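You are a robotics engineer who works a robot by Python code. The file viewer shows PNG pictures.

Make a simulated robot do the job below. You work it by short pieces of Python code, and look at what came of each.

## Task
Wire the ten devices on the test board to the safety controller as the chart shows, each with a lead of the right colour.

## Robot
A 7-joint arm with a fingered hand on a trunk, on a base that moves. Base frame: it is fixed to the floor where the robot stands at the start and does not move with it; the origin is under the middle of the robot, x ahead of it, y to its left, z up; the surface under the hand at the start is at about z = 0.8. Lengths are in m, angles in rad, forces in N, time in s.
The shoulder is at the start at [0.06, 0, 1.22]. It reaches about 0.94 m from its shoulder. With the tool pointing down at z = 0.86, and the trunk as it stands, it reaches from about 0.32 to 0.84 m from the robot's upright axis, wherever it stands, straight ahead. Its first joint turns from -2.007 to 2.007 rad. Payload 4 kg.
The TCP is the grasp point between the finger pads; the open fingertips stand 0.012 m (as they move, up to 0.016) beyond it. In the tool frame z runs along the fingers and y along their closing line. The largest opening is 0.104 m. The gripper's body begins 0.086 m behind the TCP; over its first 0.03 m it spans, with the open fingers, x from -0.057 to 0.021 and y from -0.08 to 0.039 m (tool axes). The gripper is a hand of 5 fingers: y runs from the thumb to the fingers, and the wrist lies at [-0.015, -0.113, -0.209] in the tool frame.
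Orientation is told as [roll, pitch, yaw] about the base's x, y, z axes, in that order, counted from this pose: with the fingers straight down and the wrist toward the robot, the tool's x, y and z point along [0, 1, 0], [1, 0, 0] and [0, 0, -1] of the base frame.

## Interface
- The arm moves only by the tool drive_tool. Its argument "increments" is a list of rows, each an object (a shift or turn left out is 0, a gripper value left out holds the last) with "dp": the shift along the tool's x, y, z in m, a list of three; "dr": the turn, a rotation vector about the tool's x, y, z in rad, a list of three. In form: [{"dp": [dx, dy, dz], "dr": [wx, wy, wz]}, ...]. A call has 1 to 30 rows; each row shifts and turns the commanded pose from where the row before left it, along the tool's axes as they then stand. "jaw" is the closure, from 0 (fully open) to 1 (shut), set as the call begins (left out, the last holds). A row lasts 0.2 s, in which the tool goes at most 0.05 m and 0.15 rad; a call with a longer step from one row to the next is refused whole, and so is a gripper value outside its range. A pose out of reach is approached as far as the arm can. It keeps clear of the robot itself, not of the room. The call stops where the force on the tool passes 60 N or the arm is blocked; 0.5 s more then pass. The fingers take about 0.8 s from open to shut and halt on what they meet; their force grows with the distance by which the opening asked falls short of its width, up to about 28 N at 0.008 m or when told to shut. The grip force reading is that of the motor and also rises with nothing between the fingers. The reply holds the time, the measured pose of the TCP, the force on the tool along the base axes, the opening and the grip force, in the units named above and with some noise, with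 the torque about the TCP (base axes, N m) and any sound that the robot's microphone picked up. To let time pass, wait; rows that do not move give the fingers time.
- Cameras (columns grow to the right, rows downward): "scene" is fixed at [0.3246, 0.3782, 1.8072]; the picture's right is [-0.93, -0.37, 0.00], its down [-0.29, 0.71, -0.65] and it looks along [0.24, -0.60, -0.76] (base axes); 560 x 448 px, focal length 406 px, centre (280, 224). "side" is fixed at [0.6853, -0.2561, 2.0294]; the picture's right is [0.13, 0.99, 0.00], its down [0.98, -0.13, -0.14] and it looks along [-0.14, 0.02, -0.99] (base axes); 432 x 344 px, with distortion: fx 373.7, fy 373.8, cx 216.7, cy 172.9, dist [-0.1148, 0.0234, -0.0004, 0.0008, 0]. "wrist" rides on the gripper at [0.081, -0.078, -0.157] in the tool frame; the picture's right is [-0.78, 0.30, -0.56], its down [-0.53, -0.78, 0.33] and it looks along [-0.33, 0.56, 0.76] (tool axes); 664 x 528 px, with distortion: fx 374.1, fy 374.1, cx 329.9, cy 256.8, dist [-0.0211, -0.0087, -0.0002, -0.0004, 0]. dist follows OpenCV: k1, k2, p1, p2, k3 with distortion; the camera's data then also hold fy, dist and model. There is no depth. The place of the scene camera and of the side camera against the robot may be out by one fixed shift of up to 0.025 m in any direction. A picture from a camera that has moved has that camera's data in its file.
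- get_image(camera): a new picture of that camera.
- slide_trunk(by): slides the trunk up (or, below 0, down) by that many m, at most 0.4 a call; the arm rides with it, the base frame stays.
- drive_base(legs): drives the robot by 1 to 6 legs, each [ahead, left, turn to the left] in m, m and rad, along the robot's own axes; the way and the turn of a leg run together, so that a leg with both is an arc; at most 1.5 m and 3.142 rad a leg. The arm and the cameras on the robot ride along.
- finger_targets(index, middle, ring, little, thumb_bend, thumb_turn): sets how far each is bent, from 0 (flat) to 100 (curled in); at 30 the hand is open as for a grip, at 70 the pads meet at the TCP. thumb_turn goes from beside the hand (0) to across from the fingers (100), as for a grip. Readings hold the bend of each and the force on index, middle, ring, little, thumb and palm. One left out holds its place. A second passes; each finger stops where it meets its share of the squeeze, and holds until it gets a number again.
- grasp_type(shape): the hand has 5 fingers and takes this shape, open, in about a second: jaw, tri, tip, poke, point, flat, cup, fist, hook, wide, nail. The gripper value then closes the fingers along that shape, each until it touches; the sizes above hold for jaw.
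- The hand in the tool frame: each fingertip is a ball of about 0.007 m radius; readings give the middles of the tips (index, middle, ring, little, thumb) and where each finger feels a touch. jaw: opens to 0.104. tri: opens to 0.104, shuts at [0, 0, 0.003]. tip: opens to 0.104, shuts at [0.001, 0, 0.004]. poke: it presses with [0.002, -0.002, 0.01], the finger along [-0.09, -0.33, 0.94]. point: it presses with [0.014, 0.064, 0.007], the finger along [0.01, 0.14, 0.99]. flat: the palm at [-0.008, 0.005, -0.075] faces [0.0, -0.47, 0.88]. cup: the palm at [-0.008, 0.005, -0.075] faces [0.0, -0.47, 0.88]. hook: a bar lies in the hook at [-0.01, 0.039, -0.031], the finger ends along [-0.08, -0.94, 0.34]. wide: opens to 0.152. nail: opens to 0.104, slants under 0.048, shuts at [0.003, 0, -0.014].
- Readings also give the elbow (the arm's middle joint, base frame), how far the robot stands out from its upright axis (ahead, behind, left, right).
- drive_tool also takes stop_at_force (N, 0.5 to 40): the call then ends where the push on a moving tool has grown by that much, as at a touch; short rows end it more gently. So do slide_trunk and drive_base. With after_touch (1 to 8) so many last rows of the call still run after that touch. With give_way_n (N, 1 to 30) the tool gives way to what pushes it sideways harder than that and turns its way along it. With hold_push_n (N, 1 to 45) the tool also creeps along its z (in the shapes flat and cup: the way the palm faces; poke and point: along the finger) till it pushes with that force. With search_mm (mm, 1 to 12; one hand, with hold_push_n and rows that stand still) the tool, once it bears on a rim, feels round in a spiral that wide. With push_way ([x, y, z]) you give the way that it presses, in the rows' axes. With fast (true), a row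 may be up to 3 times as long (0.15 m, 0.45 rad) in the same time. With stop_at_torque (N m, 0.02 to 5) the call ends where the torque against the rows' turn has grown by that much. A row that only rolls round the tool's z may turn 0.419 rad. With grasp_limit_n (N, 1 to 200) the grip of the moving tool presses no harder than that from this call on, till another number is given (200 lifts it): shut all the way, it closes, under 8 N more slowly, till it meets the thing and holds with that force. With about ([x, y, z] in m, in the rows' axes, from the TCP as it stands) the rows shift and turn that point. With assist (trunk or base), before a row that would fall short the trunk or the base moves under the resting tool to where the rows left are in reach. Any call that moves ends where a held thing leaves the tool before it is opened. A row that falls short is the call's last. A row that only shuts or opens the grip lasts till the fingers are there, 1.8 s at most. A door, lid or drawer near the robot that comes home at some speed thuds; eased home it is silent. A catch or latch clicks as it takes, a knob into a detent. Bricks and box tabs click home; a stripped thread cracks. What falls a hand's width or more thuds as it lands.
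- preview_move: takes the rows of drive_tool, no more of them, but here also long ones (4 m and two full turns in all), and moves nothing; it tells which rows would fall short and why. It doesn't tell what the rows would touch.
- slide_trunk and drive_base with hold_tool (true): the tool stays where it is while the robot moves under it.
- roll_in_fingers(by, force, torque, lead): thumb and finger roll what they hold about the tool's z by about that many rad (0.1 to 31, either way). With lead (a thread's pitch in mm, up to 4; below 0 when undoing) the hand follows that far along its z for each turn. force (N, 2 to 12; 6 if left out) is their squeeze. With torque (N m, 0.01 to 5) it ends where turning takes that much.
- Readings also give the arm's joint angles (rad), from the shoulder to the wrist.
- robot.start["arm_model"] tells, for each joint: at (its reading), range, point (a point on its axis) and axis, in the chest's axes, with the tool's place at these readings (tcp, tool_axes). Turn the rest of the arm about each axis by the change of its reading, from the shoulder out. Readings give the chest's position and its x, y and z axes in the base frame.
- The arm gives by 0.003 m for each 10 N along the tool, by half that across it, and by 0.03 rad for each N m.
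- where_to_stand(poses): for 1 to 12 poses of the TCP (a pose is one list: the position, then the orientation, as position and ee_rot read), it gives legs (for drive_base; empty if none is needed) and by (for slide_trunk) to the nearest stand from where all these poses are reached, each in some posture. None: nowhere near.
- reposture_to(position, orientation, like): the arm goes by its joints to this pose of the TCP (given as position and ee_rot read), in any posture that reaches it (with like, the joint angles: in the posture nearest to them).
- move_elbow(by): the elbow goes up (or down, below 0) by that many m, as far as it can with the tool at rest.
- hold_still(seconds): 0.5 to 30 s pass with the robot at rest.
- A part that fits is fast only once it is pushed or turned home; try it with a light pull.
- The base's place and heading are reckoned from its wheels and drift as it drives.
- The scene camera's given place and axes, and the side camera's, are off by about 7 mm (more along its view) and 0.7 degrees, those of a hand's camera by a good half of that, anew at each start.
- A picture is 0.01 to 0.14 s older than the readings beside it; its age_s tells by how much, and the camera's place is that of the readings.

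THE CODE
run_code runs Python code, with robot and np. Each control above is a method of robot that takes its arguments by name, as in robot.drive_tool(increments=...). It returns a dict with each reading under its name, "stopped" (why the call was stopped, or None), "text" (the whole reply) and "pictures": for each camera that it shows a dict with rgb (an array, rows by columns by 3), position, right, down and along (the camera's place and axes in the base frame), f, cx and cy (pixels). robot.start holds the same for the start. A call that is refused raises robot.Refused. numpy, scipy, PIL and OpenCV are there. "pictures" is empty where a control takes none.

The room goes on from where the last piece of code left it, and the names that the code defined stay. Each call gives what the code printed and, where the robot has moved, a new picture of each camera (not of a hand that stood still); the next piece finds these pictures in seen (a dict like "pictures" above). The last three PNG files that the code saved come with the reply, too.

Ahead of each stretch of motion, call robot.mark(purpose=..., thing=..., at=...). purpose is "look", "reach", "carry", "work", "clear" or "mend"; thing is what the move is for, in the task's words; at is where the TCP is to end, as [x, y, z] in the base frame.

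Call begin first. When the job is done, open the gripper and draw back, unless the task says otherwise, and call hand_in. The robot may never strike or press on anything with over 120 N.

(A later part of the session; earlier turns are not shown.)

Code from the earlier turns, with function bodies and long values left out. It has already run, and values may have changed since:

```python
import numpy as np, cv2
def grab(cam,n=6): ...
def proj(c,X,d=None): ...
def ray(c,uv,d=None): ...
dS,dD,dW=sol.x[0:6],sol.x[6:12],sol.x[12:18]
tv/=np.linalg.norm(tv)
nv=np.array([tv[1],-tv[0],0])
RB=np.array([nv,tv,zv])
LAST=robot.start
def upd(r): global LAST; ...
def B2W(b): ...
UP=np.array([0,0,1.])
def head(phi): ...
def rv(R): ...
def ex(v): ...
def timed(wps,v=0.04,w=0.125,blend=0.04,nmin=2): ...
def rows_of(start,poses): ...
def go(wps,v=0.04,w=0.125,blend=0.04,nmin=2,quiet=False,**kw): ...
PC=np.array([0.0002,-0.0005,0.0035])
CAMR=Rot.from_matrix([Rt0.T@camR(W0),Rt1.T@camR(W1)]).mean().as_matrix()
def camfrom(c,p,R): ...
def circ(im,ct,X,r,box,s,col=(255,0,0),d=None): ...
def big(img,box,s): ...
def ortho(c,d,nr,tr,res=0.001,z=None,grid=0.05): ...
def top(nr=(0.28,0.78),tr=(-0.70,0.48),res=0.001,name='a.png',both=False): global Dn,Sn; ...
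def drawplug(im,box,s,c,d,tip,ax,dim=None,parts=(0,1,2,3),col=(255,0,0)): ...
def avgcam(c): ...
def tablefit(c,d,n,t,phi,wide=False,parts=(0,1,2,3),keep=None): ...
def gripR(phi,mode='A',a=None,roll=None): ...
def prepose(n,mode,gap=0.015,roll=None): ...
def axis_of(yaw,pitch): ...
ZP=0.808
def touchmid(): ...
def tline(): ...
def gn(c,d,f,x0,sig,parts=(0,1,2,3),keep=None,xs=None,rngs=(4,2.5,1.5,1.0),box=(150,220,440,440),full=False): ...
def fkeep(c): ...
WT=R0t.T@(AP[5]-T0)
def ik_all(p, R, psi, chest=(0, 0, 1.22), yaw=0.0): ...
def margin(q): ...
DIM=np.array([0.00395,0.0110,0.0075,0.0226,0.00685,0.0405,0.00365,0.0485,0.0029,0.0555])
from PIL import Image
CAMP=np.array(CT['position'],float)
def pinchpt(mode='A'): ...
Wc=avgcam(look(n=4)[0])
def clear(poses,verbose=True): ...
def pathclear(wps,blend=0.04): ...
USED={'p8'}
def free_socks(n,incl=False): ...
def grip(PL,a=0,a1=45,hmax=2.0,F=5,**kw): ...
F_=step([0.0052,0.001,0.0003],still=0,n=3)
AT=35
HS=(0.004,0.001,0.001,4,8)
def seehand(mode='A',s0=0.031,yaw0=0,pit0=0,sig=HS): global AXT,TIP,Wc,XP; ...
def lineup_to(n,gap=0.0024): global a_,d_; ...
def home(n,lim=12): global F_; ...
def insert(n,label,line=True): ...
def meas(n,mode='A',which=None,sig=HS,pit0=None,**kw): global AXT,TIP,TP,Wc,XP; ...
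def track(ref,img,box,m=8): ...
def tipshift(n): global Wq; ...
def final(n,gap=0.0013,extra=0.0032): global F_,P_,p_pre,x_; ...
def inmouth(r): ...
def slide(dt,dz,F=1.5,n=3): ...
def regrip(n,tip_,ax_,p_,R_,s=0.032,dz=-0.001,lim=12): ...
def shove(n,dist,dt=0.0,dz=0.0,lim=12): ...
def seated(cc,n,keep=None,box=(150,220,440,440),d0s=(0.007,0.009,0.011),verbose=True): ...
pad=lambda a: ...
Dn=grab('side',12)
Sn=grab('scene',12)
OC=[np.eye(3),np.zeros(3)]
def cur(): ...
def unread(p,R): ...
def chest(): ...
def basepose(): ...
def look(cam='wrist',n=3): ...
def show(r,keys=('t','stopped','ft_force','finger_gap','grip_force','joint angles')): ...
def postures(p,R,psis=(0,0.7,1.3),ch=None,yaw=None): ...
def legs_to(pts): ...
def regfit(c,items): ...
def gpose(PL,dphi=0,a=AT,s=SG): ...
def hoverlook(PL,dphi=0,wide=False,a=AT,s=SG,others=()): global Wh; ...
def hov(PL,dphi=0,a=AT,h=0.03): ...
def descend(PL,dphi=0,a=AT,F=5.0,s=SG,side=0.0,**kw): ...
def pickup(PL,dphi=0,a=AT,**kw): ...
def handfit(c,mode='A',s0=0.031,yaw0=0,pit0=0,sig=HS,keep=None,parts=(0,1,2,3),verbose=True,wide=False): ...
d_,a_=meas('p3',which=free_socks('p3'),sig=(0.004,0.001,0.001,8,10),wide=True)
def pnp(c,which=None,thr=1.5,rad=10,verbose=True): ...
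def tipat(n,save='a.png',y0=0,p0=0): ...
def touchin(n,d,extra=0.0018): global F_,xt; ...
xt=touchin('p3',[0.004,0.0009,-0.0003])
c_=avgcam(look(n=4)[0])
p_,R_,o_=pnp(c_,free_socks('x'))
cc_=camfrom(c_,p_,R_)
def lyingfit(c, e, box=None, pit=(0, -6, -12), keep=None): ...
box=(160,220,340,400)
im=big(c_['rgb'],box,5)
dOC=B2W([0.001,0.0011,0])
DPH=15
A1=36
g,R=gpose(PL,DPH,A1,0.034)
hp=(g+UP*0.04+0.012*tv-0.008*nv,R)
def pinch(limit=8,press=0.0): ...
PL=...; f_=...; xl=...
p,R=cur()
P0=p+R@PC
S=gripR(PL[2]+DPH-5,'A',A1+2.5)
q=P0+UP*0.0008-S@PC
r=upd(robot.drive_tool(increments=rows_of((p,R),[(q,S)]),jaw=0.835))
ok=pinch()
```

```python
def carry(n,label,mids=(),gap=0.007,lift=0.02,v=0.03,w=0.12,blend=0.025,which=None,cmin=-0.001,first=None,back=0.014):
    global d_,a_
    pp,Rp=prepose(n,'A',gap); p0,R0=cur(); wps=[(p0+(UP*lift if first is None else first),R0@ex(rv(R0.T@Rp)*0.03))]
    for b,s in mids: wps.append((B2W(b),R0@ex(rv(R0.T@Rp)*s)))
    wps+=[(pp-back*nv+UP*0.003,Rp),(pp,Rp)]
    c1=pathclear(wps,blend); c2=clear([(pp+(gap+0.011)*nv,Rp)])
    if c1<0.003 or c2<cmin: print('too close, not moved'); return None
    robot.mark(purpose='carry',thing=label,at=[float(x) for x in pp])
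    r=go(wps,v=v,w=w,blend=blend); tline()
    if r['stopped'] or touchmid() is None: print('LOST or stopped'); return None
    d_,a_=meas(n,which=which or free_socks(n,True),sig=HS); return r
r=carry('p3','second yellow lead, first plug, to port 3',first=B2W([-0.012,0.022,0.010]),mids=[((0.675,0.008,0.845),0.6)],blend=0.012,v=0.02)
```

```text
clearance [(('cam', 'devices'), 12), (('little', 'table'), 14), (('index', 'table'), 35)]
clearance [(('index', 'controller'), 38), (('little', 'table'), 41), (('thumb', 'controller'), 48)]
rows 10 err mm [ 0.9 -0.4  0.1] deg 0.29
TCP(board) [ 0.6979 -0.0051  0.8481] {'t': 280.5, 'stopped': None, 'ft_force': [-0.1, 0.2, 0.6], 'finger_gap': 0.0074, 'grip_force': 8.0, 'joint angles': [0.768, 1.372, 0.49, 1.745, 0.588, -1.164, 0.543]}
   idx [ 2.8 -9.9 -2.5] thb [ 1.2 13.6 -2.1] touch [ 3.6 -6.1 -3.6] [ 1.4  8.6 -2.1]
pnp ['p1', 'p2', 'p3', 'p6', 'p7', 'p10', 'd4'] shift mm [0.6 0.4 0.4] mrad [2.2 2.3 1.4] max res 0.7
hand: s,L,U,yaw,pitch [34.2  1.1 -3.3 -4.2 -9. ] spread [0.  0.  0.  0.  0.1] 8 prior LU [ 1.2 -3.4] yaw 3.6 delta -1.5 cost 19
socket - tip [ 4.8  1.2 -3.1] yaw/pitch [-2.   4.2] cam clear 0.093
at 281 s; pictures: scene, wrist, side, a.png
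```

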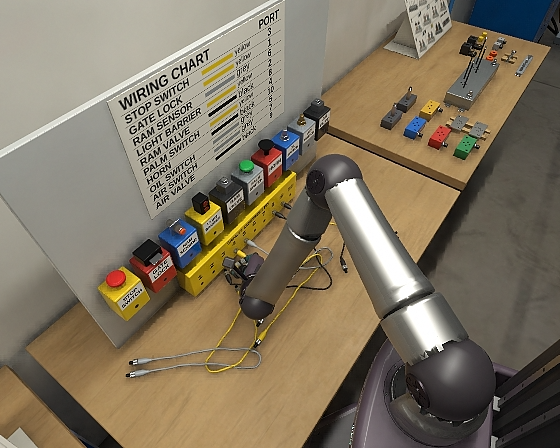

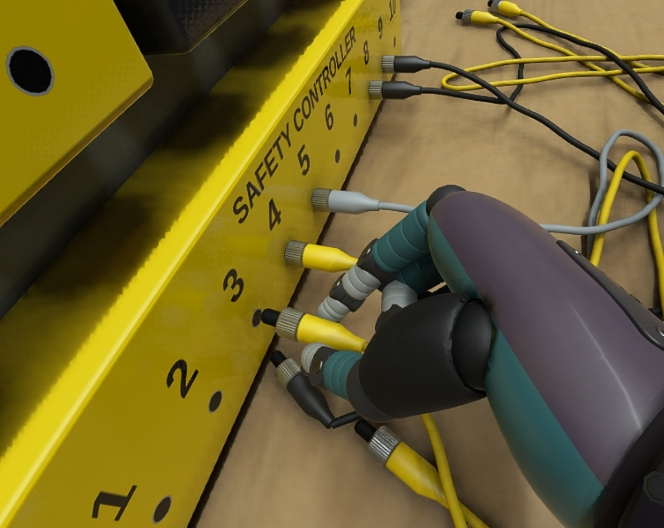

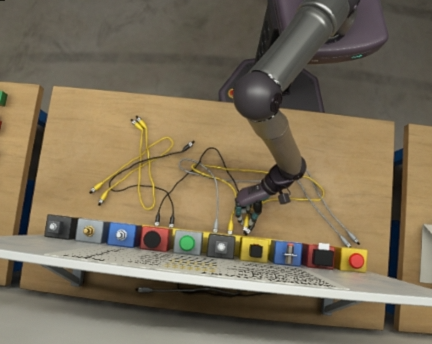

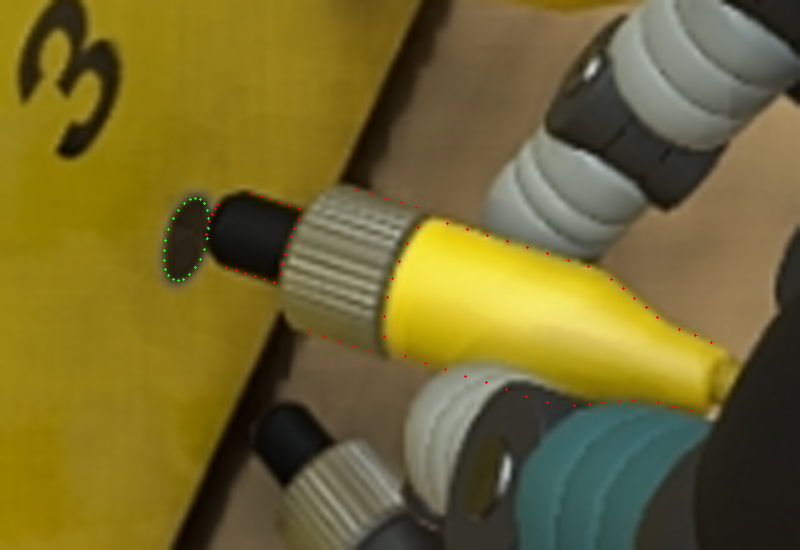

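```python
def feel(n,tries=3):
    global xt
    for k in range(tries):
        if xt[0]>0.00055 and abs(xt[3])<0.0006: return True
        if touchmid() is None: return False
        return False
    return False
def home(n,lim=12):
    global F_
    dt=float(np.clip(0.028*np.radians(xt[1]),-0.003,0.003))+0.0003; dz=float(np.clip(0.028*np.radians(xt[2]),-0.003,0.003))+0.0002
    p,R=cur(); d1=max(0.002,0.0068-xt[0]+F_[0]*0.0003)
    r=upd(robot.drive_tool(increments=[dict(dp=list(R.T@B2W(v))) for v in ([d1*0.3,dt*0.4,dz*0.4],[d1*0.4,dt*0.5,dz*0.5],[d1*0.3,dt*0.1,dz*0.1])]))
    F_=RB@np.array(r['ft_force']); dl=pinchpt()[1]; print('half way: dt %.1f dz %.1f'%(dt*1e3,dz*1e3),'adv',(RB@(cur()[0]-p)*1e3).round(1),'F',F_.round(1),'grip',r['grip_force'],'delta',dl); tline()
    if F_[0]<-7.5 or dl is None or r['stopped'] or dl<-0.0045: print('look first'); return False
    for k,rows in enumerate((([0.001,0,0],[0.0022,0.0002,0.0001],[0.0024,0,0],[0.0024,0,0],[0.002,0,0]),([0.0015,0,0],[0.0015,0,0]))):
        r=upd(robot.drive_tool(increments=[dict(dp=list(R.T@B2W(v))) for v in rows],jaw=1.0,grasp_limit_n=lim,stop_at_force=(16,7)[k]))
        F_=RB@np.array(r['ft_force']); print('adv',(RB@(cur()[0]-p)*1e3).round(1),'F',F_.round(1),'grip',r['grip_force'],r['stopped'],'HEARD',r.get('heard')); tline()
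        ok='snap' in str(r.get('heard')); dl=pinchpt()[1]
        if ok or dl is None or abs(dl)>0.006 or F_[0]<-13 or abs(F_[2])>3.5: break
    c=look(n=2)[0]; Image.fromarray(big(c['rgb'],(220,270,380,380),4)).save('a.png')
    if ok: USED.add(n)
    return ok
def insert(n,label,line=True):
    robot.mark(purpose='work',thing=label,at=[float(x) for x in cur()[0]+B2W(d_+[0.011,0,0])])
    if line: lineup_to(n,gap=0.0032)
    if np.abs(d_[1:]).max()>0.003 or np.abs(a_).max()>6 or not 0.0005<d_[0]<0.007: print('not lined up'); return False
    Image.fromarray(Wc['drawn']).resize((480,330)).save('b.png')
    touchin(n,d_)
    if not feel(n): print('not in the mouth'); return False
    return home(n)
ok=insert('p3','second yellow lead, first plug, into port 3'); print(ok)
```

```text
dyaw 0.0 dpitch -4.7
   idx [ 2.8 -9.9 -2.5] thb [ 1.2 13.6 -2.1] touch [ 3.1 -6.1 -2.8] [ 1.5  9.7 -2.8]
pnp ['p1', 'p2', 'p6', 'p7', 'p10', 'd4'] shift mm [0.5 0.6 0.4] mrad [2.7 1.4 0.2] max res 0.8
hand: s,L,U,yaw,pitch [34.1  1.  -3.7 -2.5 -6.1] spread [0.  0.  0.  0.  0.1] 8 prior LU [ 1.8 -3.3] yaw 3.6 delta -1.4 cost 24
socket - tip [ 3.2 -1.  -1.8] yaw/pitch [-0.5  2.6] cam clear 0.076
touch: adv [ 6.3 -0.5 -4.3] F [-1.7 -0.  -0.2] None
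   idx [ 2.8 -9.9 -2.5] thb [ 0.9 13.9 -3.1] touch [ 2.9 -6.4 -3.1] [ 0.8  9.7 -3.5]
   depth 0.9 yaw 0.1 pitch 5.8 t -0.2 cost 8 cam clear 0.071
half way: dt 0.4 dz 3.0 adv [3.5 1.4 5. ] F [-4.8  1.1 -1.2] grip 8.2 delta -0.0013126794412161157
   idx [ 3.1 -9.  -2. ] thb [ 0.2 12.2 -3.2] touch [ 2.9 -7.4 -3. ] [-1.   7.4 -3.2]
adv [11.6  0.5  4.1] F [-10.   -0.3  -0.8] grip 11.5 None HEARD None
   idx [ 3.7 -8.6 -2.1] thb [-0.9 11.5 -3. ] touch [ 3.2 -6.9 -2.8] [ 0.2  7.1 -3.2]
adv [18.1 -0.3  5.3] F [-1.8 -0.2  3.5] grip 5.2 None HEARD None
   idx [ 3.5 -4.8 -1.2] thb [ 1.2  7.9 -0.9] touch [ 2.3 -2.3 -6.3] [ 2.7  2.5 -4.6]
False
at 290 s; pictures: scene, wrist, side, b.png, a.png
```

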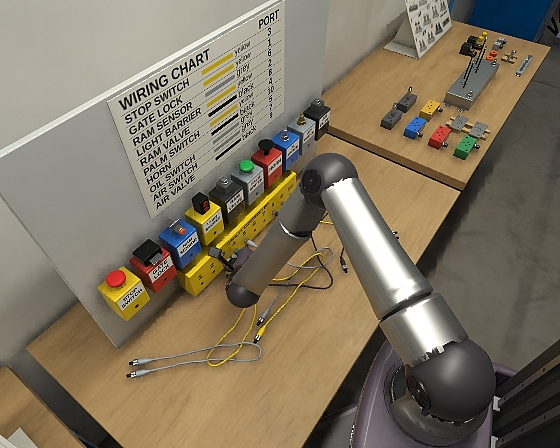

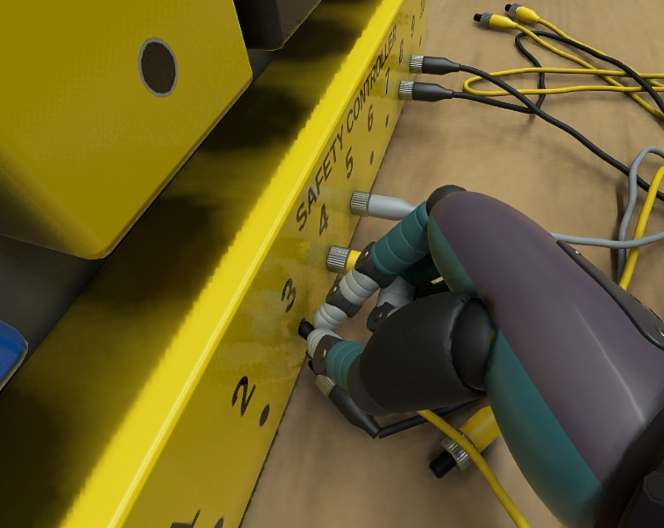

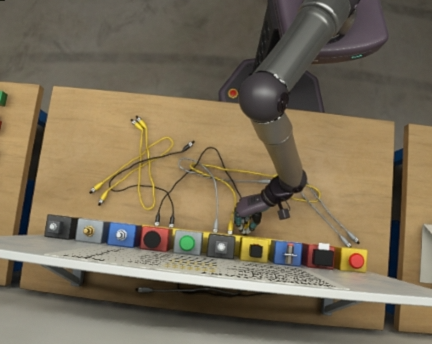

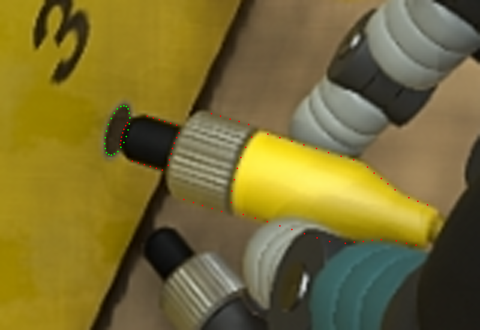

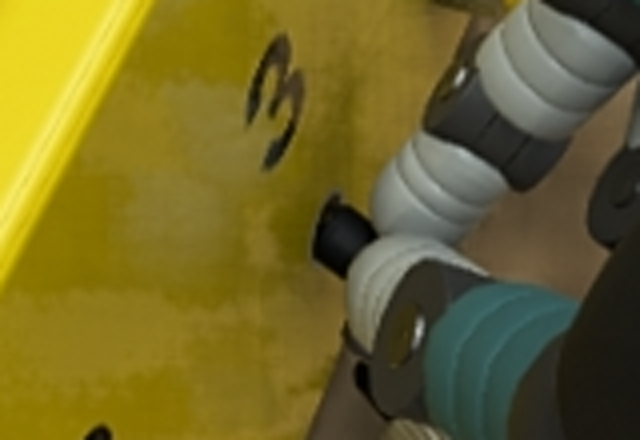

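```python
robot.mark(purpose='mend',thing='second yellow lead, first plug, in port 3',at=[float(x) for x in cur()[0]-0.015*nv])
R=cur()[1]
r=upd(robot.drive_tool(increments=[dict(dp=list(R.T@B2W([-0.001,0,0.002]))),dict(dp=list(R.T@B2W([-0.004,0,0.001]))),dict(dp=list(R.T@B2W([-0.006,0,0.0]))),dict(dp=list(R.T@B2W([-0.005,0,0.0])))],jaw=0.78,grasp_limit_n=8)); show(r)
c_=avgcam(look(n=4)[0]); Image.fromarray(big(c_['rgb'],(220,270,420,450),4)).save('a.png')
```

```text
TCP(board) [ 0.7076 -0.0036  0.8527] {'t': 290.9, 'stopped': None, 'ft_force': [-0.1, 0.6, 0.0], 'finger_gap': 0.0232, 'grip_force': 0.1, 'joint angles': [0.757, 1.332, 0.513, 1.712, 0.712, -1.093, 0.41]}
at 291 s; pictures: scene, wrist, side, a.png
```

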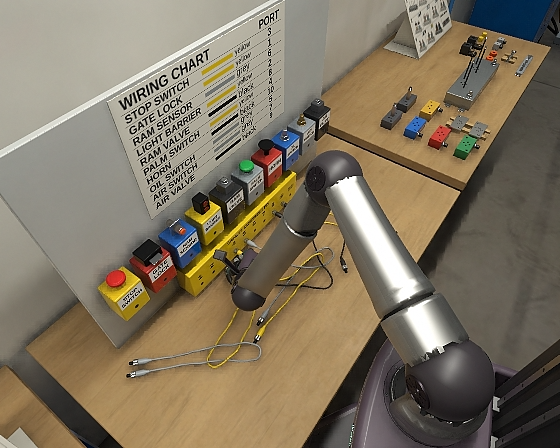

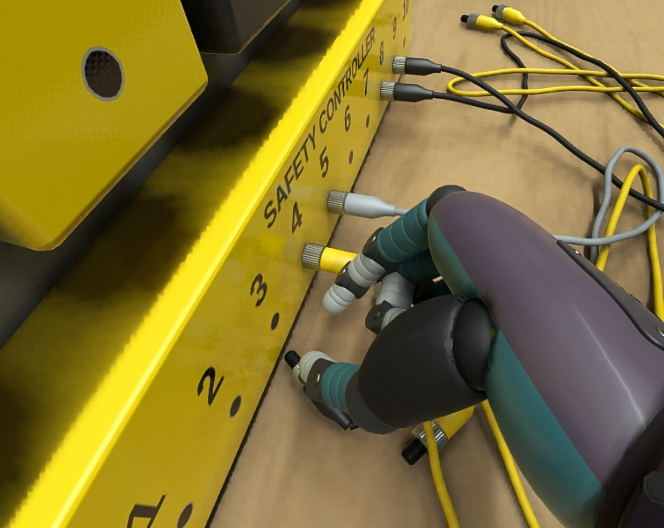

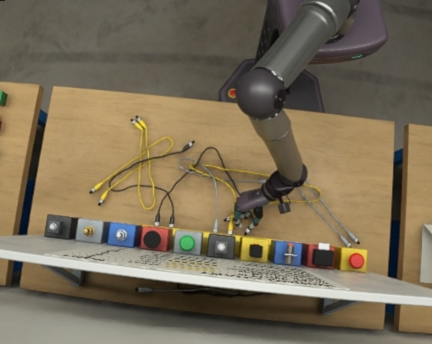

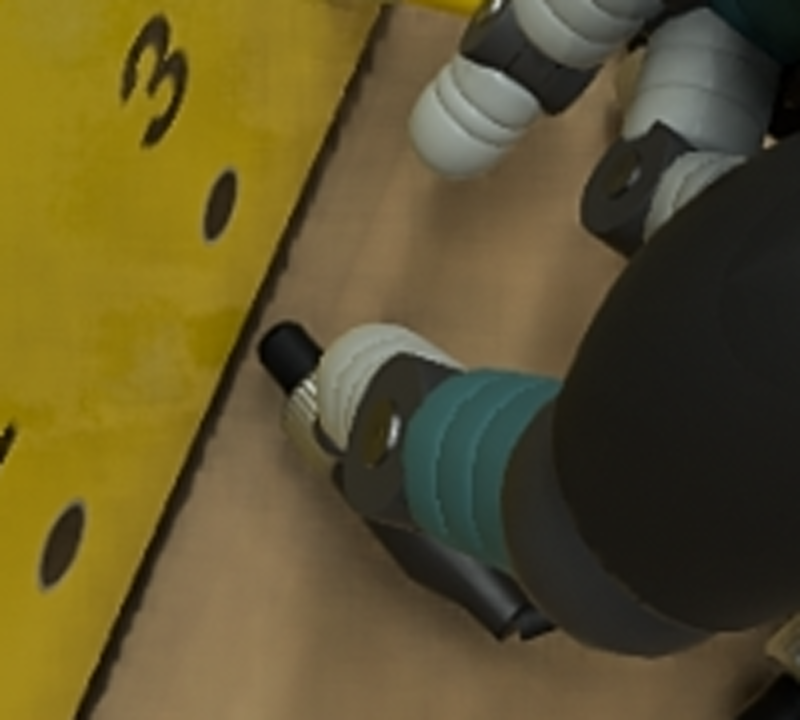

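```python
tg=(B2W([0.61,0.02,0.872]),gripR(-15,'A',AT))
robot.mark(purpose='mend',thing='second yellow lead, first plug',at=[float(x) for x in tg[0]])
wps=[(cur()[0]-0.02*nv+0.012*UP,cur()[1]),tg]
if pathclear(wps,0.015)>0.004:
    r=go(wps,v=0.03,blend=0.015,jaw=0.78); top(nr=(0.45,0.78),tr=(-0.25,0.45),res=0.0007,both=True)
```

```text
clearance [(('index', 'controller'), 43), (('little', 'table'), 51), (('thumb', 'controller'), 52)]
rows 6 err mm [0.4 0.5 0.8] deg 0.33
TCP(board) [0.6104 0.0205 0.8728] {'t': 292.6, 'stopped': None, 'ft_force': [-0.7, 0.1, 0.5], 'finger_gap': 0.0233, 'grip_force': 0.1, 'joint angles': [0.731, 1.271, 0.621, 1.908, 1.077, -1.333, 0.483]}
at 293 s; pictures: scene, wrist, side, a.png
```

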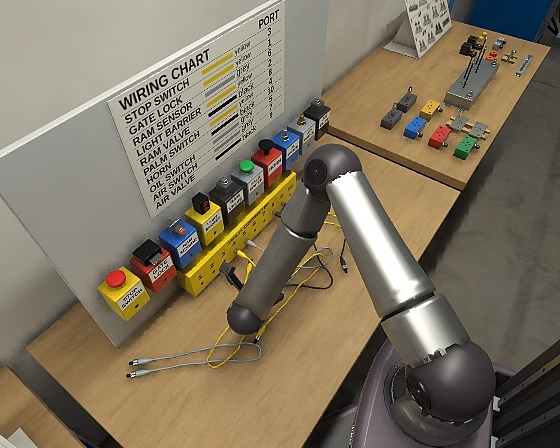

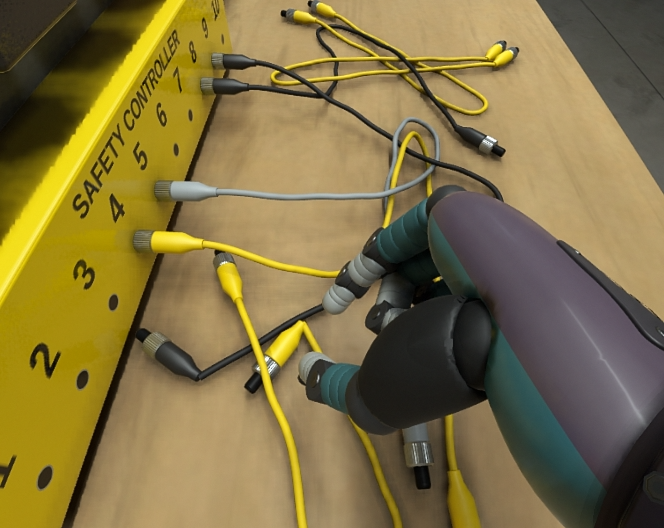

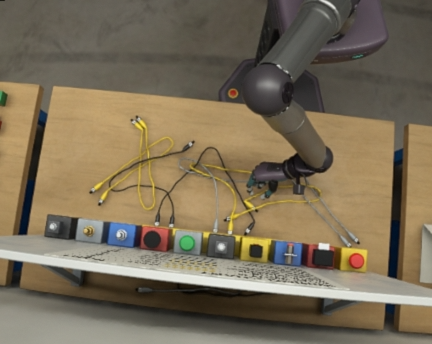

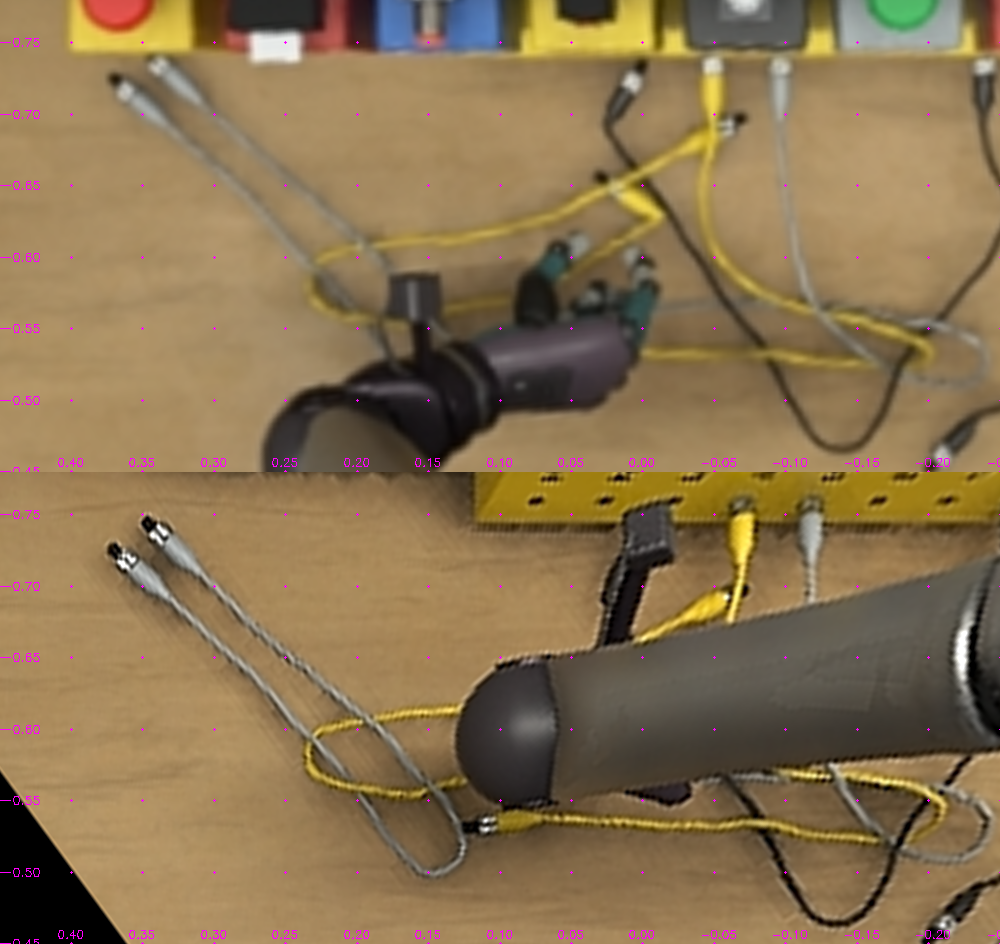

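```python
im=ortho(Dn,dD,(0.25,1.05),(0.30,0.75),0.001,z=0.80); im2=ortho(Sn,dS,(0.25,1.05),(0.30,0.75),0.001,z=0.80); im3=ortho(Dn,dD,(0.25,1.05),(-1.05,-0.55),0.001,z=0.80)
Image.fromarray(np.hstack([im,im2,im3])).save('a.png')
im4=ortho(Sn,dS,(0.15,1.15),(-1.9,-0.55),0.0012,z=0.80); Image.fromarray(im4).save('b.png')
```

```text
at 293 s; pictures: a.png, b.png
```

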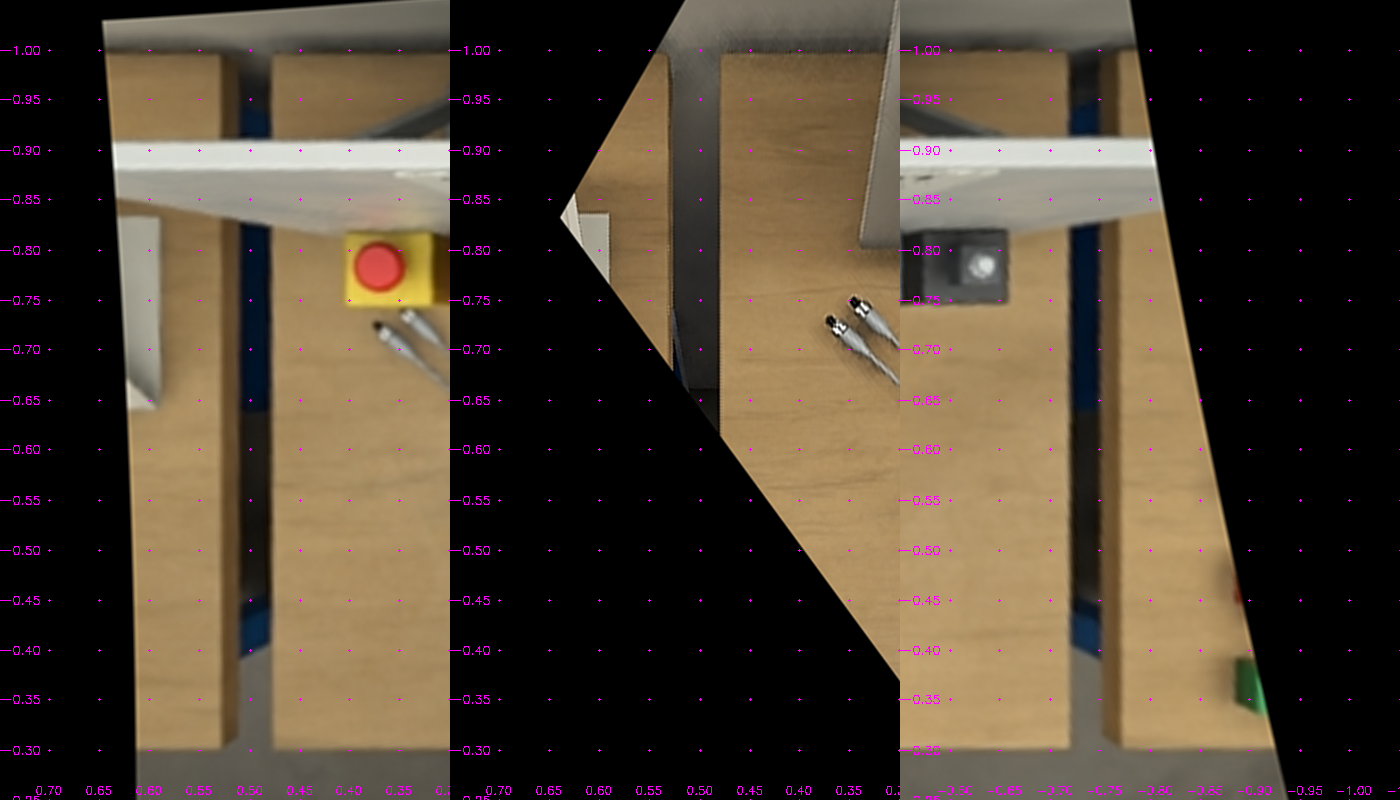

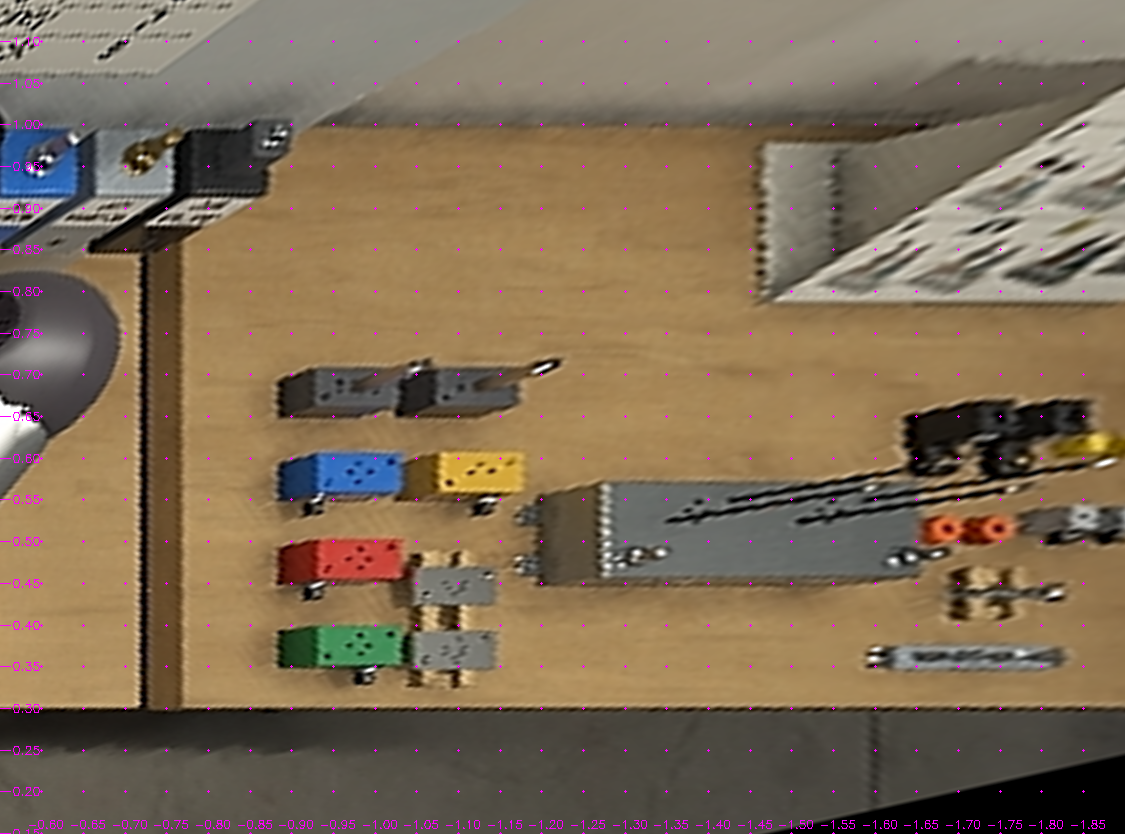

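```python
def campose(Cb,hdg,pitch,roll=0):
    al=np.cos(np.radians(pitch))*head(hdg)+np.sin(np.radians(pitch))*UP; rt=np.cross(al,UP); rt/=np.linalg.norm(rt); dn=np.cross(al,rt)
    Rc=ex(al*np.radians(roll))@np.array([rt,dn,al]).T; R=Rc@CAMR.T; return B2W(Cb)-R@CAMP,R
for Cb,hd_,pi_,ro in (((0.08,0.72,0.70),-85,-12,0),((0.08,0.70,0.72),-80,-15,-20),((0.10,0.66,0.72),-80,-18,-40),((0.10,0.66,0.72),-70,-25,-70)):
    p,R=campose(Cb,hd_,pi_,ro); print('TCP',(RB@p).round(3),'wrist',(RB@(p+R@WT)).round(3)); postures(p,R,(-0.6,0,0.7))
for Cb,hd_,pi_,ro in (((0.10,-0.42,0.70),40,-15,0),((0.10,-0.42,0.72),35,-20,-30),((0.10,-0.42,0.72),35,-20,-60),((0.12,-0.35,0.72),30,-25,-90)):
    p,R=campose(Cb,hd_,pi_,ro); print('TCP',(RB@p).round(3),'wrist',(RB@(p+R@WT)).round(3)); postures(p,R,(-0.6,0,0.7))
print(LAST['joint angles'],LAST['stands out'],LAST['trunk travel left (down, up)'])
```

```text
TCP [0.098 0.542 0.627] wrist [-0.016  0.751  0.646]
    -0.6 []
    0 []
    0.7 []
TCP [0.101 0.526 0.639] wrist [-0.032  0.713  0.702]
    -0.6 []
    0 []
    0.7 []
TCP [0.11  0.487 0.635] wrist [-0.013  0.662  0.741]
    -0.6 []
    0 []
    0.7 []
TCP [0.127 0.493 0.627] wrist [0.017 0.626 0.792]
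    -0.6 [([-1.8, 2.0, -0.5, 0.6, 0.2, 1.5, 2.3], 0.19), ([-1.8, 2.0, -0.5, 0.6, -2.9, -1.5, -0.8], -0.04)]
    0 [([-1.6, 2.0, 0.0, 0.6, -0.4, 1.5, 2.5], 0.36), ([-1.6, 2.0, 0.0, 0.6, 2.8, -1.5, -0.7], 0.07)]
    0.7 [([-1.4, 2.0, 0.6, 0.6, -1.0, 1.6, 2.6], 0.37), ([-1.4, 2.0, 0.6, 0.6, 2.1, -1.6, -0.5], 0.37)]
TCP [ 0.233 -0.306  0.618] wrist [ 0.128 -0.518  0.648]
    -0.6 []
    0 []
    0.7 []
TCP [ 0.247 -0.336  0.626] wrist [ 0.141 -0.527  0.723]
    -0.6 []
    0 []
    0.7 []
TCP [ 0.257 -0.345  0.637] wrist [ 0.15  -0.506  0.776]
    -0.6 []
    0 []
    0.7 []
TCP [ 0.286 -0.294  0.638] wrist [ 0.163 -0.396  0.816]
    -0.6 [([1.6, 2.0, -0.5, 0.6, 1.2, 1.5, 2.6], 0.34), ([1.6, 2.0, -0.5, 0.6, -2.0, -1.5, -0.5], 0.34)]
    0 [([1.8, 1.9, 0.0, 0.6, 0.6, 1.3, 2.8], 0.16), ([1.8, 1.9, 0.0, 0.6, -2.5, -1.3, -0.4], 0.16)]
    0.7 [([2.0, 2.0, 0.6, 0.6, -0.1, 1.3, 3.0], -0.06), ([2.0, 2.0, 0.6, 0.6, 3.0, -1.3, -0.2], -0.16)]
[0.731, 1.271, 0.621, 1.908, 1.077, -1.333, 0.483] [0.5, 0.276, 0.276, 0.306] [-0.804, 0.186]
at 293 s; pictures: none, as the robot has not moved
```

```python
ROI=np.array([B2W(x) for x in ((0.64,0.12,0.30),(0.64,0.12,0.05),(0.64,-0.1,0.3),(0.38,0.43,0.2),(0.38,0.43,0.6),(0.37,0.12,0.2),(0.22,0.25,0.88),(0.62,0.35,0.3),(0.05,0.2,0.7))])
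def visible(p,R,X):
    c=camfrom(c_,p,R); z=(X-c['position'])@c['along']; u=proj(c,X,dW)
    ok=(z>0.05)&(z>0.6*np.linalg.norm(X-c['position'],axis=1))&(u[:,0]>10)&(u[:,0]<654)&(u[:,1]>10)&(u[:,1]<518)
    hand=(u[:,0]>295)&(u[:,1]>180)&(u[:,1]<440)&(u[:,1]>180+(u[:,0]-450)*0.62)&(u[:,1]>180+(430-u[:,0])*0.8)|((u[:,0]>480)&(u[:,1]>=400))
    return ok&~hand
ch,yw=chest(); qn=np.array(LAST['joint angles']); res_=[]
for Cb in ((0.0,0.62,0.92),(0.05,0.65,0.88),(-0.05,0.6,0.95),(0.08,0.66,0.85)):
    for hd_ in range(-100,-20,10):
        for pi_ in (-20,-30,-40):
            for ro in range(-90,91,15):
                p,R=campose(Cb,hd_,pi_,ro); v=visible(p,R,ROI)
                if v.sum()<8 or (RB@p)[0]>0.22: continue
                for psi in (0,0.6):
                    for q,E in ik_all(p,R,psi,ch,yw):
                        if margin(q)>0.25: res_.append((-v.sum()+0.3*np.abs(q-qn).sum(),Cb,hd_,pi_,ro,psi,q.round(2),v.astype(int),np.degrees(np.linalg.norm(rv(cur()[1].T@R)))))
res_.sort(key=lambda o:o[0])
for o in res_[:6]: print(o)
```

```text
(np.float64(-6.627215761190468), (0.0, 0.62, 0.92), -50, -40, -60, 0.6, array([-1.44,  1.45,  0.53,  1.41,  2.08, -1.38, -0.1 ]), array([1, 1, 1, 1, 1, 1, 1, 1, 0]), np.float64(91.87927161907064))
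(np.float64(-6.619039763342187), (0.0, 0.62, 0.92), -50, -40, -75, 0.6, array([-1.37,  1.4 ,  0.54,  1.49,  2.07, -1.29, -0.35]), array([1, 1, 0, 1, 1, 1, 1, 1, 1]), np.float64(106.00606131964507))
(np.float64(-6.617410367452509), (-0.05, 0.6, 0.95), -50, -40, -75, 0.6, array([-1.48,  1.33,  0.56,  1.52,  2.17, -1.32, -0.3 ]), array([1, 1, 1, 1, 1, 1, 1, 1, 0]), np.float64(106.00606131964507))
(np.float64(-6.601284421964218), (-0.05, 0.6, 0.95), -50, -40, -60, 0.6, array([-1.54,  1.39,  0.55,  1.43,  2.18, -1.42, -0.05]), array([1, 1, 1, 1, 1, 1, 1, 1, 0]), np.float64(91.87927161907064))
(np.float64(-6.579160629002935), (0.0, 0.62, 0.92), -60, -40, -75, 0.6, array([-1.4 ,  1.41,  0.54,  1.44,  2.21, -1.3 , -0.27]), array([1, 1, 1, 1, 1, 1, 1, 1, 0]), np.float64(97.5891207514605))
(np.float64(-6.577718414784968), (-0.05, 0.6, 0.95), -60, -40, -75, 0.6, array([-1.5 ,  1.35,  0.56,  1.46,  2.3 , -1.33, -0.22]), array([1, 1, 1, 1, 1, 1, 1, 1, 0]), np.float64(97.5891207514605))
at 293 s; pictures: none, as the robot has not moved
```

```python
pv,Rv_=campose((0.0,0.60,0.96),-50,-42,-60); print(RB@pv,visible(pv,Rv_,ROI)); postures(pv,Rv_,(0.3,0.6,1.0))
p0_,R0_=cur(); rm=lambda s:R0_@ex(rv(R0_.T@Rv_)*s)
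wps=[(B2W([0.56,0.12,0.93]),rm(0.1)),(B2W([0.40,0.40,0.95]),rm(0.55)),(B2W([0.20,0.50,0.90]),rm(0.9)),(pv,Rv_)]
pathclear(wps,0.08); r=robot.preview_move(increments=rows_of(cur(),timed([cur()]+wps,0.08,0.3,0.08))); print(r['text'])
```

```text
[0.06056885 0.48301038 0.81880076] [ True  True  True  True  True  True  True  True False]
    0.3 [([-1.6, 1.3, 0.3, 1.6, -0.8, 1.2, 3.0], 0.03), ([-1.6, 1.3, 0.3, 1.6, 2.3, -1.2, -0.2], 0.34)]
    0.6 [([-1.4, 1.3, 0.6, 1.6, -1.1, 1.4, 3.1], -0.1), ([-1.4, 1.3, 0.6, 1.6, 2.1, -1.4, -0.0], 0.54)]
    1.0 [([-1.2, 1.5, 0.9, 1.6, -1.3, 1.6, -3.1], -0.08), ([-1.2, 1.5, 0.9, 1.6, 1.8, -1.6, 0.1], 0.39)]
clearance [(('little', 'table'), 79), (('index', 'table'), 97), (('thumb', 'table'), 100)]
every row is in reach
fingertips at the last pose, as now bent (base frame): [[0.194, 0.443, 0.816], [0.168, 0.453, 0.865], [0.156, 0.442, 0.874], [0.149, 0.434, 0.882], [0.163, 0.462, 0.813]]
at 293 s; pictures: scene, wrist, side
```

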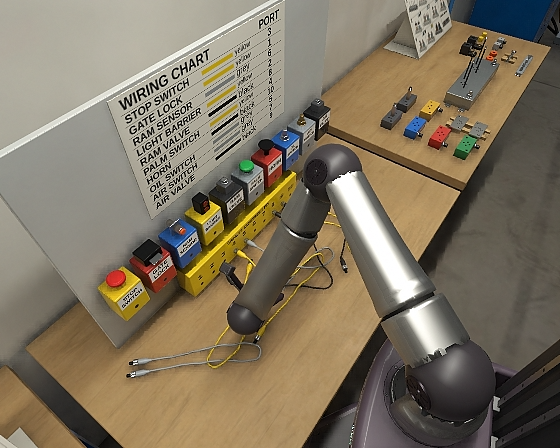

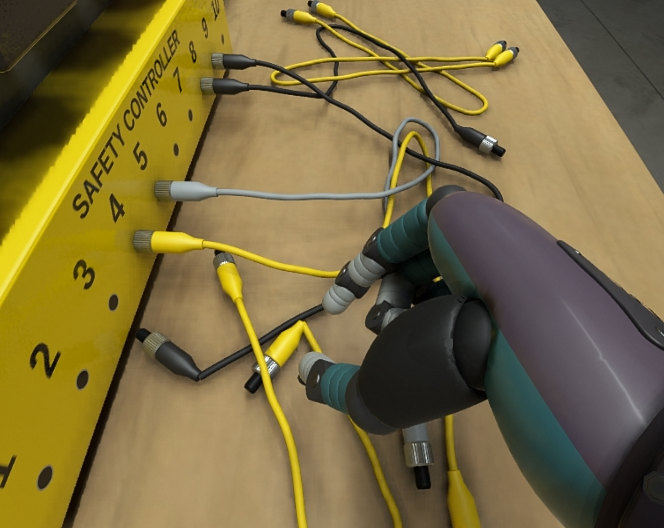

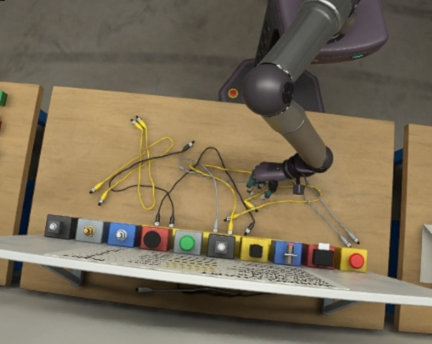

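```python
wps=[(B2W([0.55,0.10,0.93]),rm(0.1)),(B2W([0.38,0.32,0.95]),rm(0.55)),(B2W([0.19,0.45,0.90]),rm(0.9)),(pv,Rv_)]
print([ (RB@(p+R@WT)).round(2).tolist() for p,R in wps])
robot.mark(purpose='look',thing='the room under the bench, to fetch the two leads behind the board',at=[float(x) for x in pv])
r=go(wps,v=0.048,w=0.14,blend=0.08)
U1=avgcam(look(n=8)[0]); im=np.clip((U1['rgb']/255.)**0.6*270,0,255).astype(np.uint8); Image.fromarray(big(im,(0,0,664,528),2)).save('a.png')
```

```text
[[0.44, 0.23, 1.09], [0.24, 0.41, 1.12], [0.06, 0.5, 1.09], [-0.07, 0.53, 1.02]]
rows 19 err mm [1.7 2.7 2.2] deg 0.43
TCP(board) [0.0622 0.4857 0.821 ] {'t': 297.5, 'stopped': None, 'ft_force': [0.6, 0.1, -0.2], 'finger_gap': 0.0233, 'grip_force': 0.0, 'joint angles': [-1.127, 1.595, 0.974, 1.573, 1.698, -1.712, 0.086]}
at 297 s; pictures: scene, wrist, side, a.png
```

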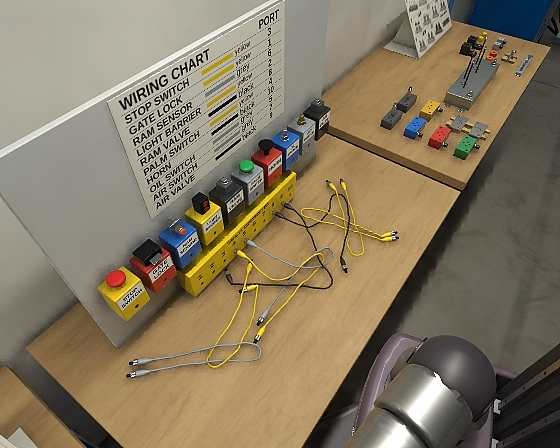

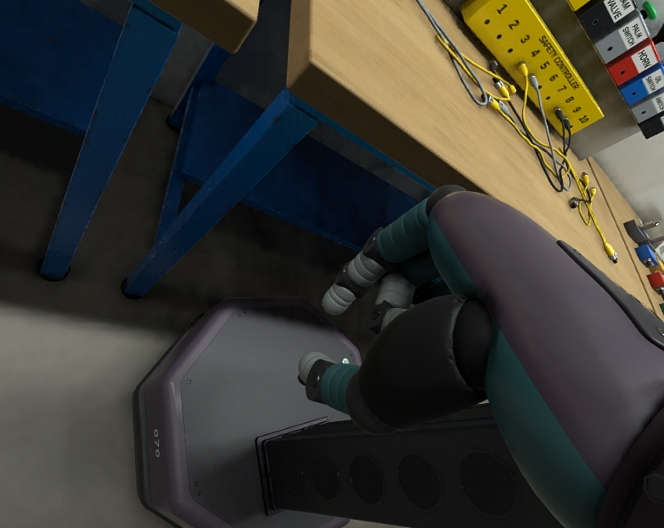

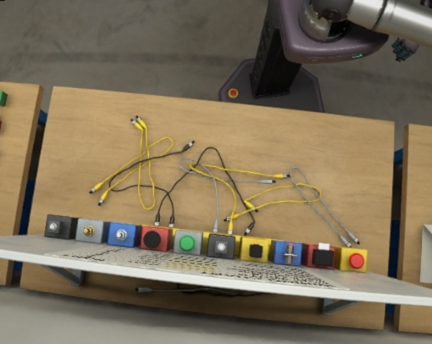

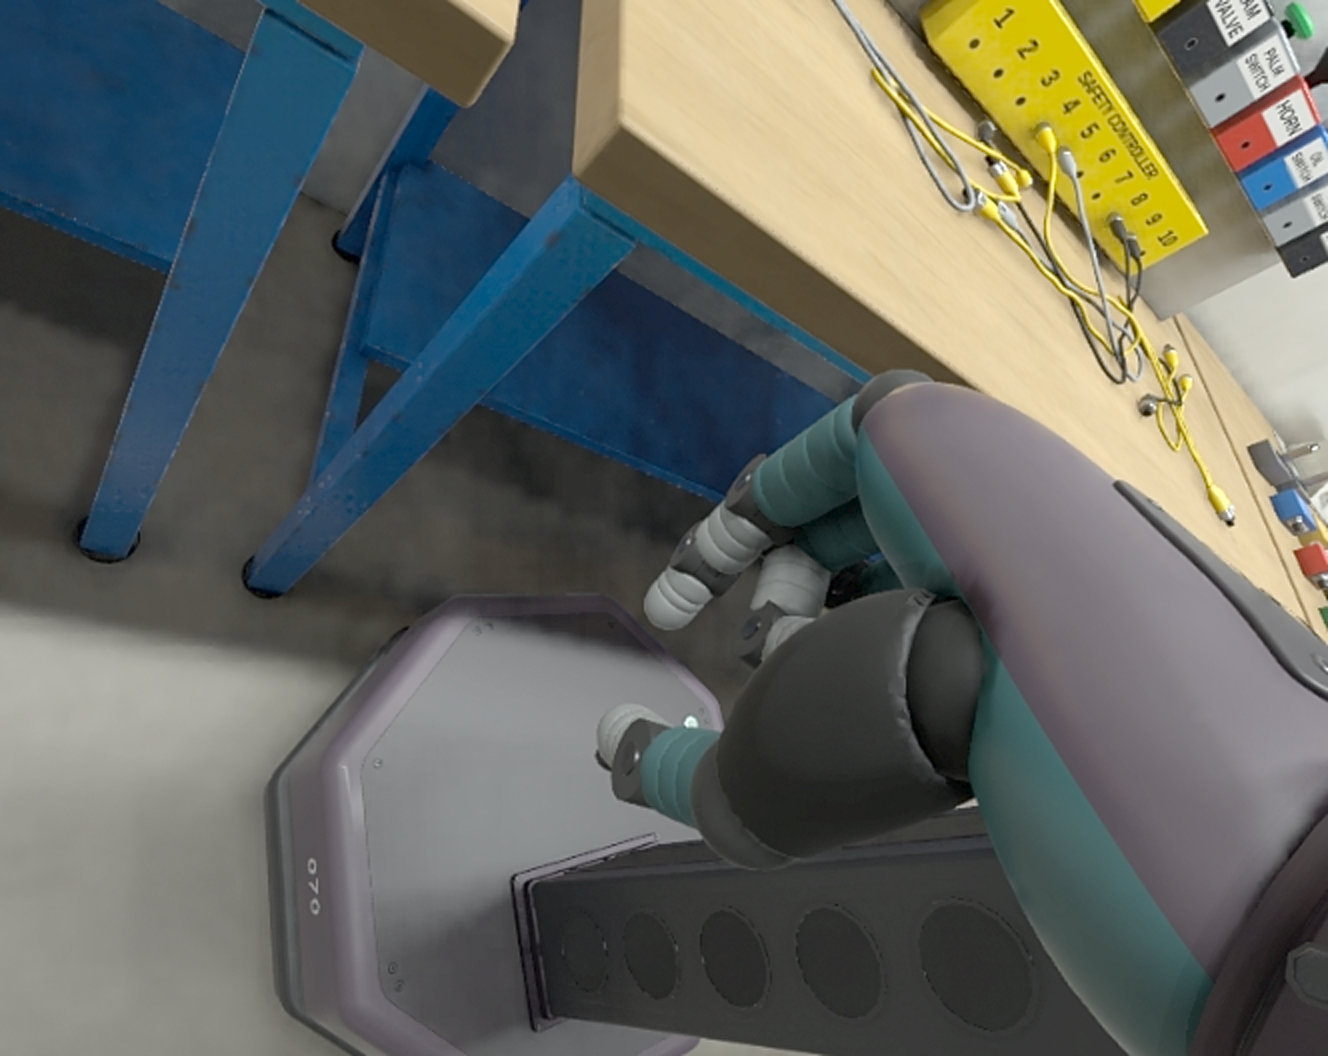

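```python
def hit(c,uv,d,axis,val):
    o,v=ray(c,uv,d); o=RB@o; v=RB@v; return (o+v*(val-o[axis])/v[axis]).round(3)
print('foot',hit(U1,(131,290),dW,2,0.0),'nb foot',hit(U1,(54,271),dW,2,0),'rear foot',hit(U1,(173,122),dW,2,0))
print('leg top outer',hit(U1,(285,90),dW,2,0.76),'inner',hit(U1,(318,122),dW,2,0.745),'table corner',hit(U1,(311,60),dW,2,0.80),'lower',hit(U1,(286,88),dW,0,0.298))
for t_ in (0.40,0.42,0.44): print('shelf corner',hit(U1,(182.5,174),dW,1,t_),'rear',hit(U1,(200,82),dW,1,t_))
for z_ in (0.15,0.2,0.25): print('shelf edge',hit(U1,(245,198),dW,2,z_),hit(U1,(360,248),dW,2,z_),'base front',hit(U1,(228,298),dW,2,z_),hit(U1,(302,298),dW,2,z_),'left',hit(U1,(140,390),dW,2,z_))
print('column',hit(U1,(272,440),dW,2,0.25),hit(U1,(272,440),dW,2,0.2),hit(U1,(325,422),dW,2,0.2))
Dn=grab('side',8); Sn=grab('scene',8)
br=lambda a:np.clip((a/255.)**0.65*280,0,255).astype(np.uint8)
Image.fromarray(np.hstack([big(br(Dn['rgb']),(210,0,432,140),4),big(br(Sn['rgb']),(300,308,560,448),4)])).save('a.png')
```

```text
foot [0.375 0.429 0.   ] nb foot [0.377 0.592 0.   ] rear foot [ 0.955  0.431 -0.   ]
leg top outer [0.304 0.482 0.76 ] inner [0.311 0.432 0.745] table corner [0.302 0.483 0.8  ] lower [0.298 0.485 0.766]
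shelf corner [0.67 0.4  0.13] rear [1.08  0.4   0.093]
shelf corner [0.604 0.42  0.212] rear [0.974 0.42  0.178]
shelf corner [0.539 0.44  0.294] rear [0.868 0.44  0.264]
shelf edge [0.662 0.225 0.15 ] [ 0.658 -0.231  0.15 ] base front [0.352 0.24  0.15 ] [0.407 0.018 0.15 ] left [0.123 0.398 0.15 ]
shelf edge [0.622 0.248 0.2  ] [ 0.617 -0.18   0.2  ] base front [0.331 0.263 0.2  ] [0.382 0.054 0.2  ] left [0.116 0.411 0.2  ]
shelf edge [0.581 0.272 0.25 ] [ 0.577 -0.128  0.25 ] base front [0.31  0.285 0.25 ] [0.357 0.09  0.25 ] left [0.109 0.423 0.25 ]
column [0.036 0.158 0.25 ] [0.038 0.126 0.2  ] [ 0.079 -0.021  0.2  ]
at 297 s; pictures: a.png
```

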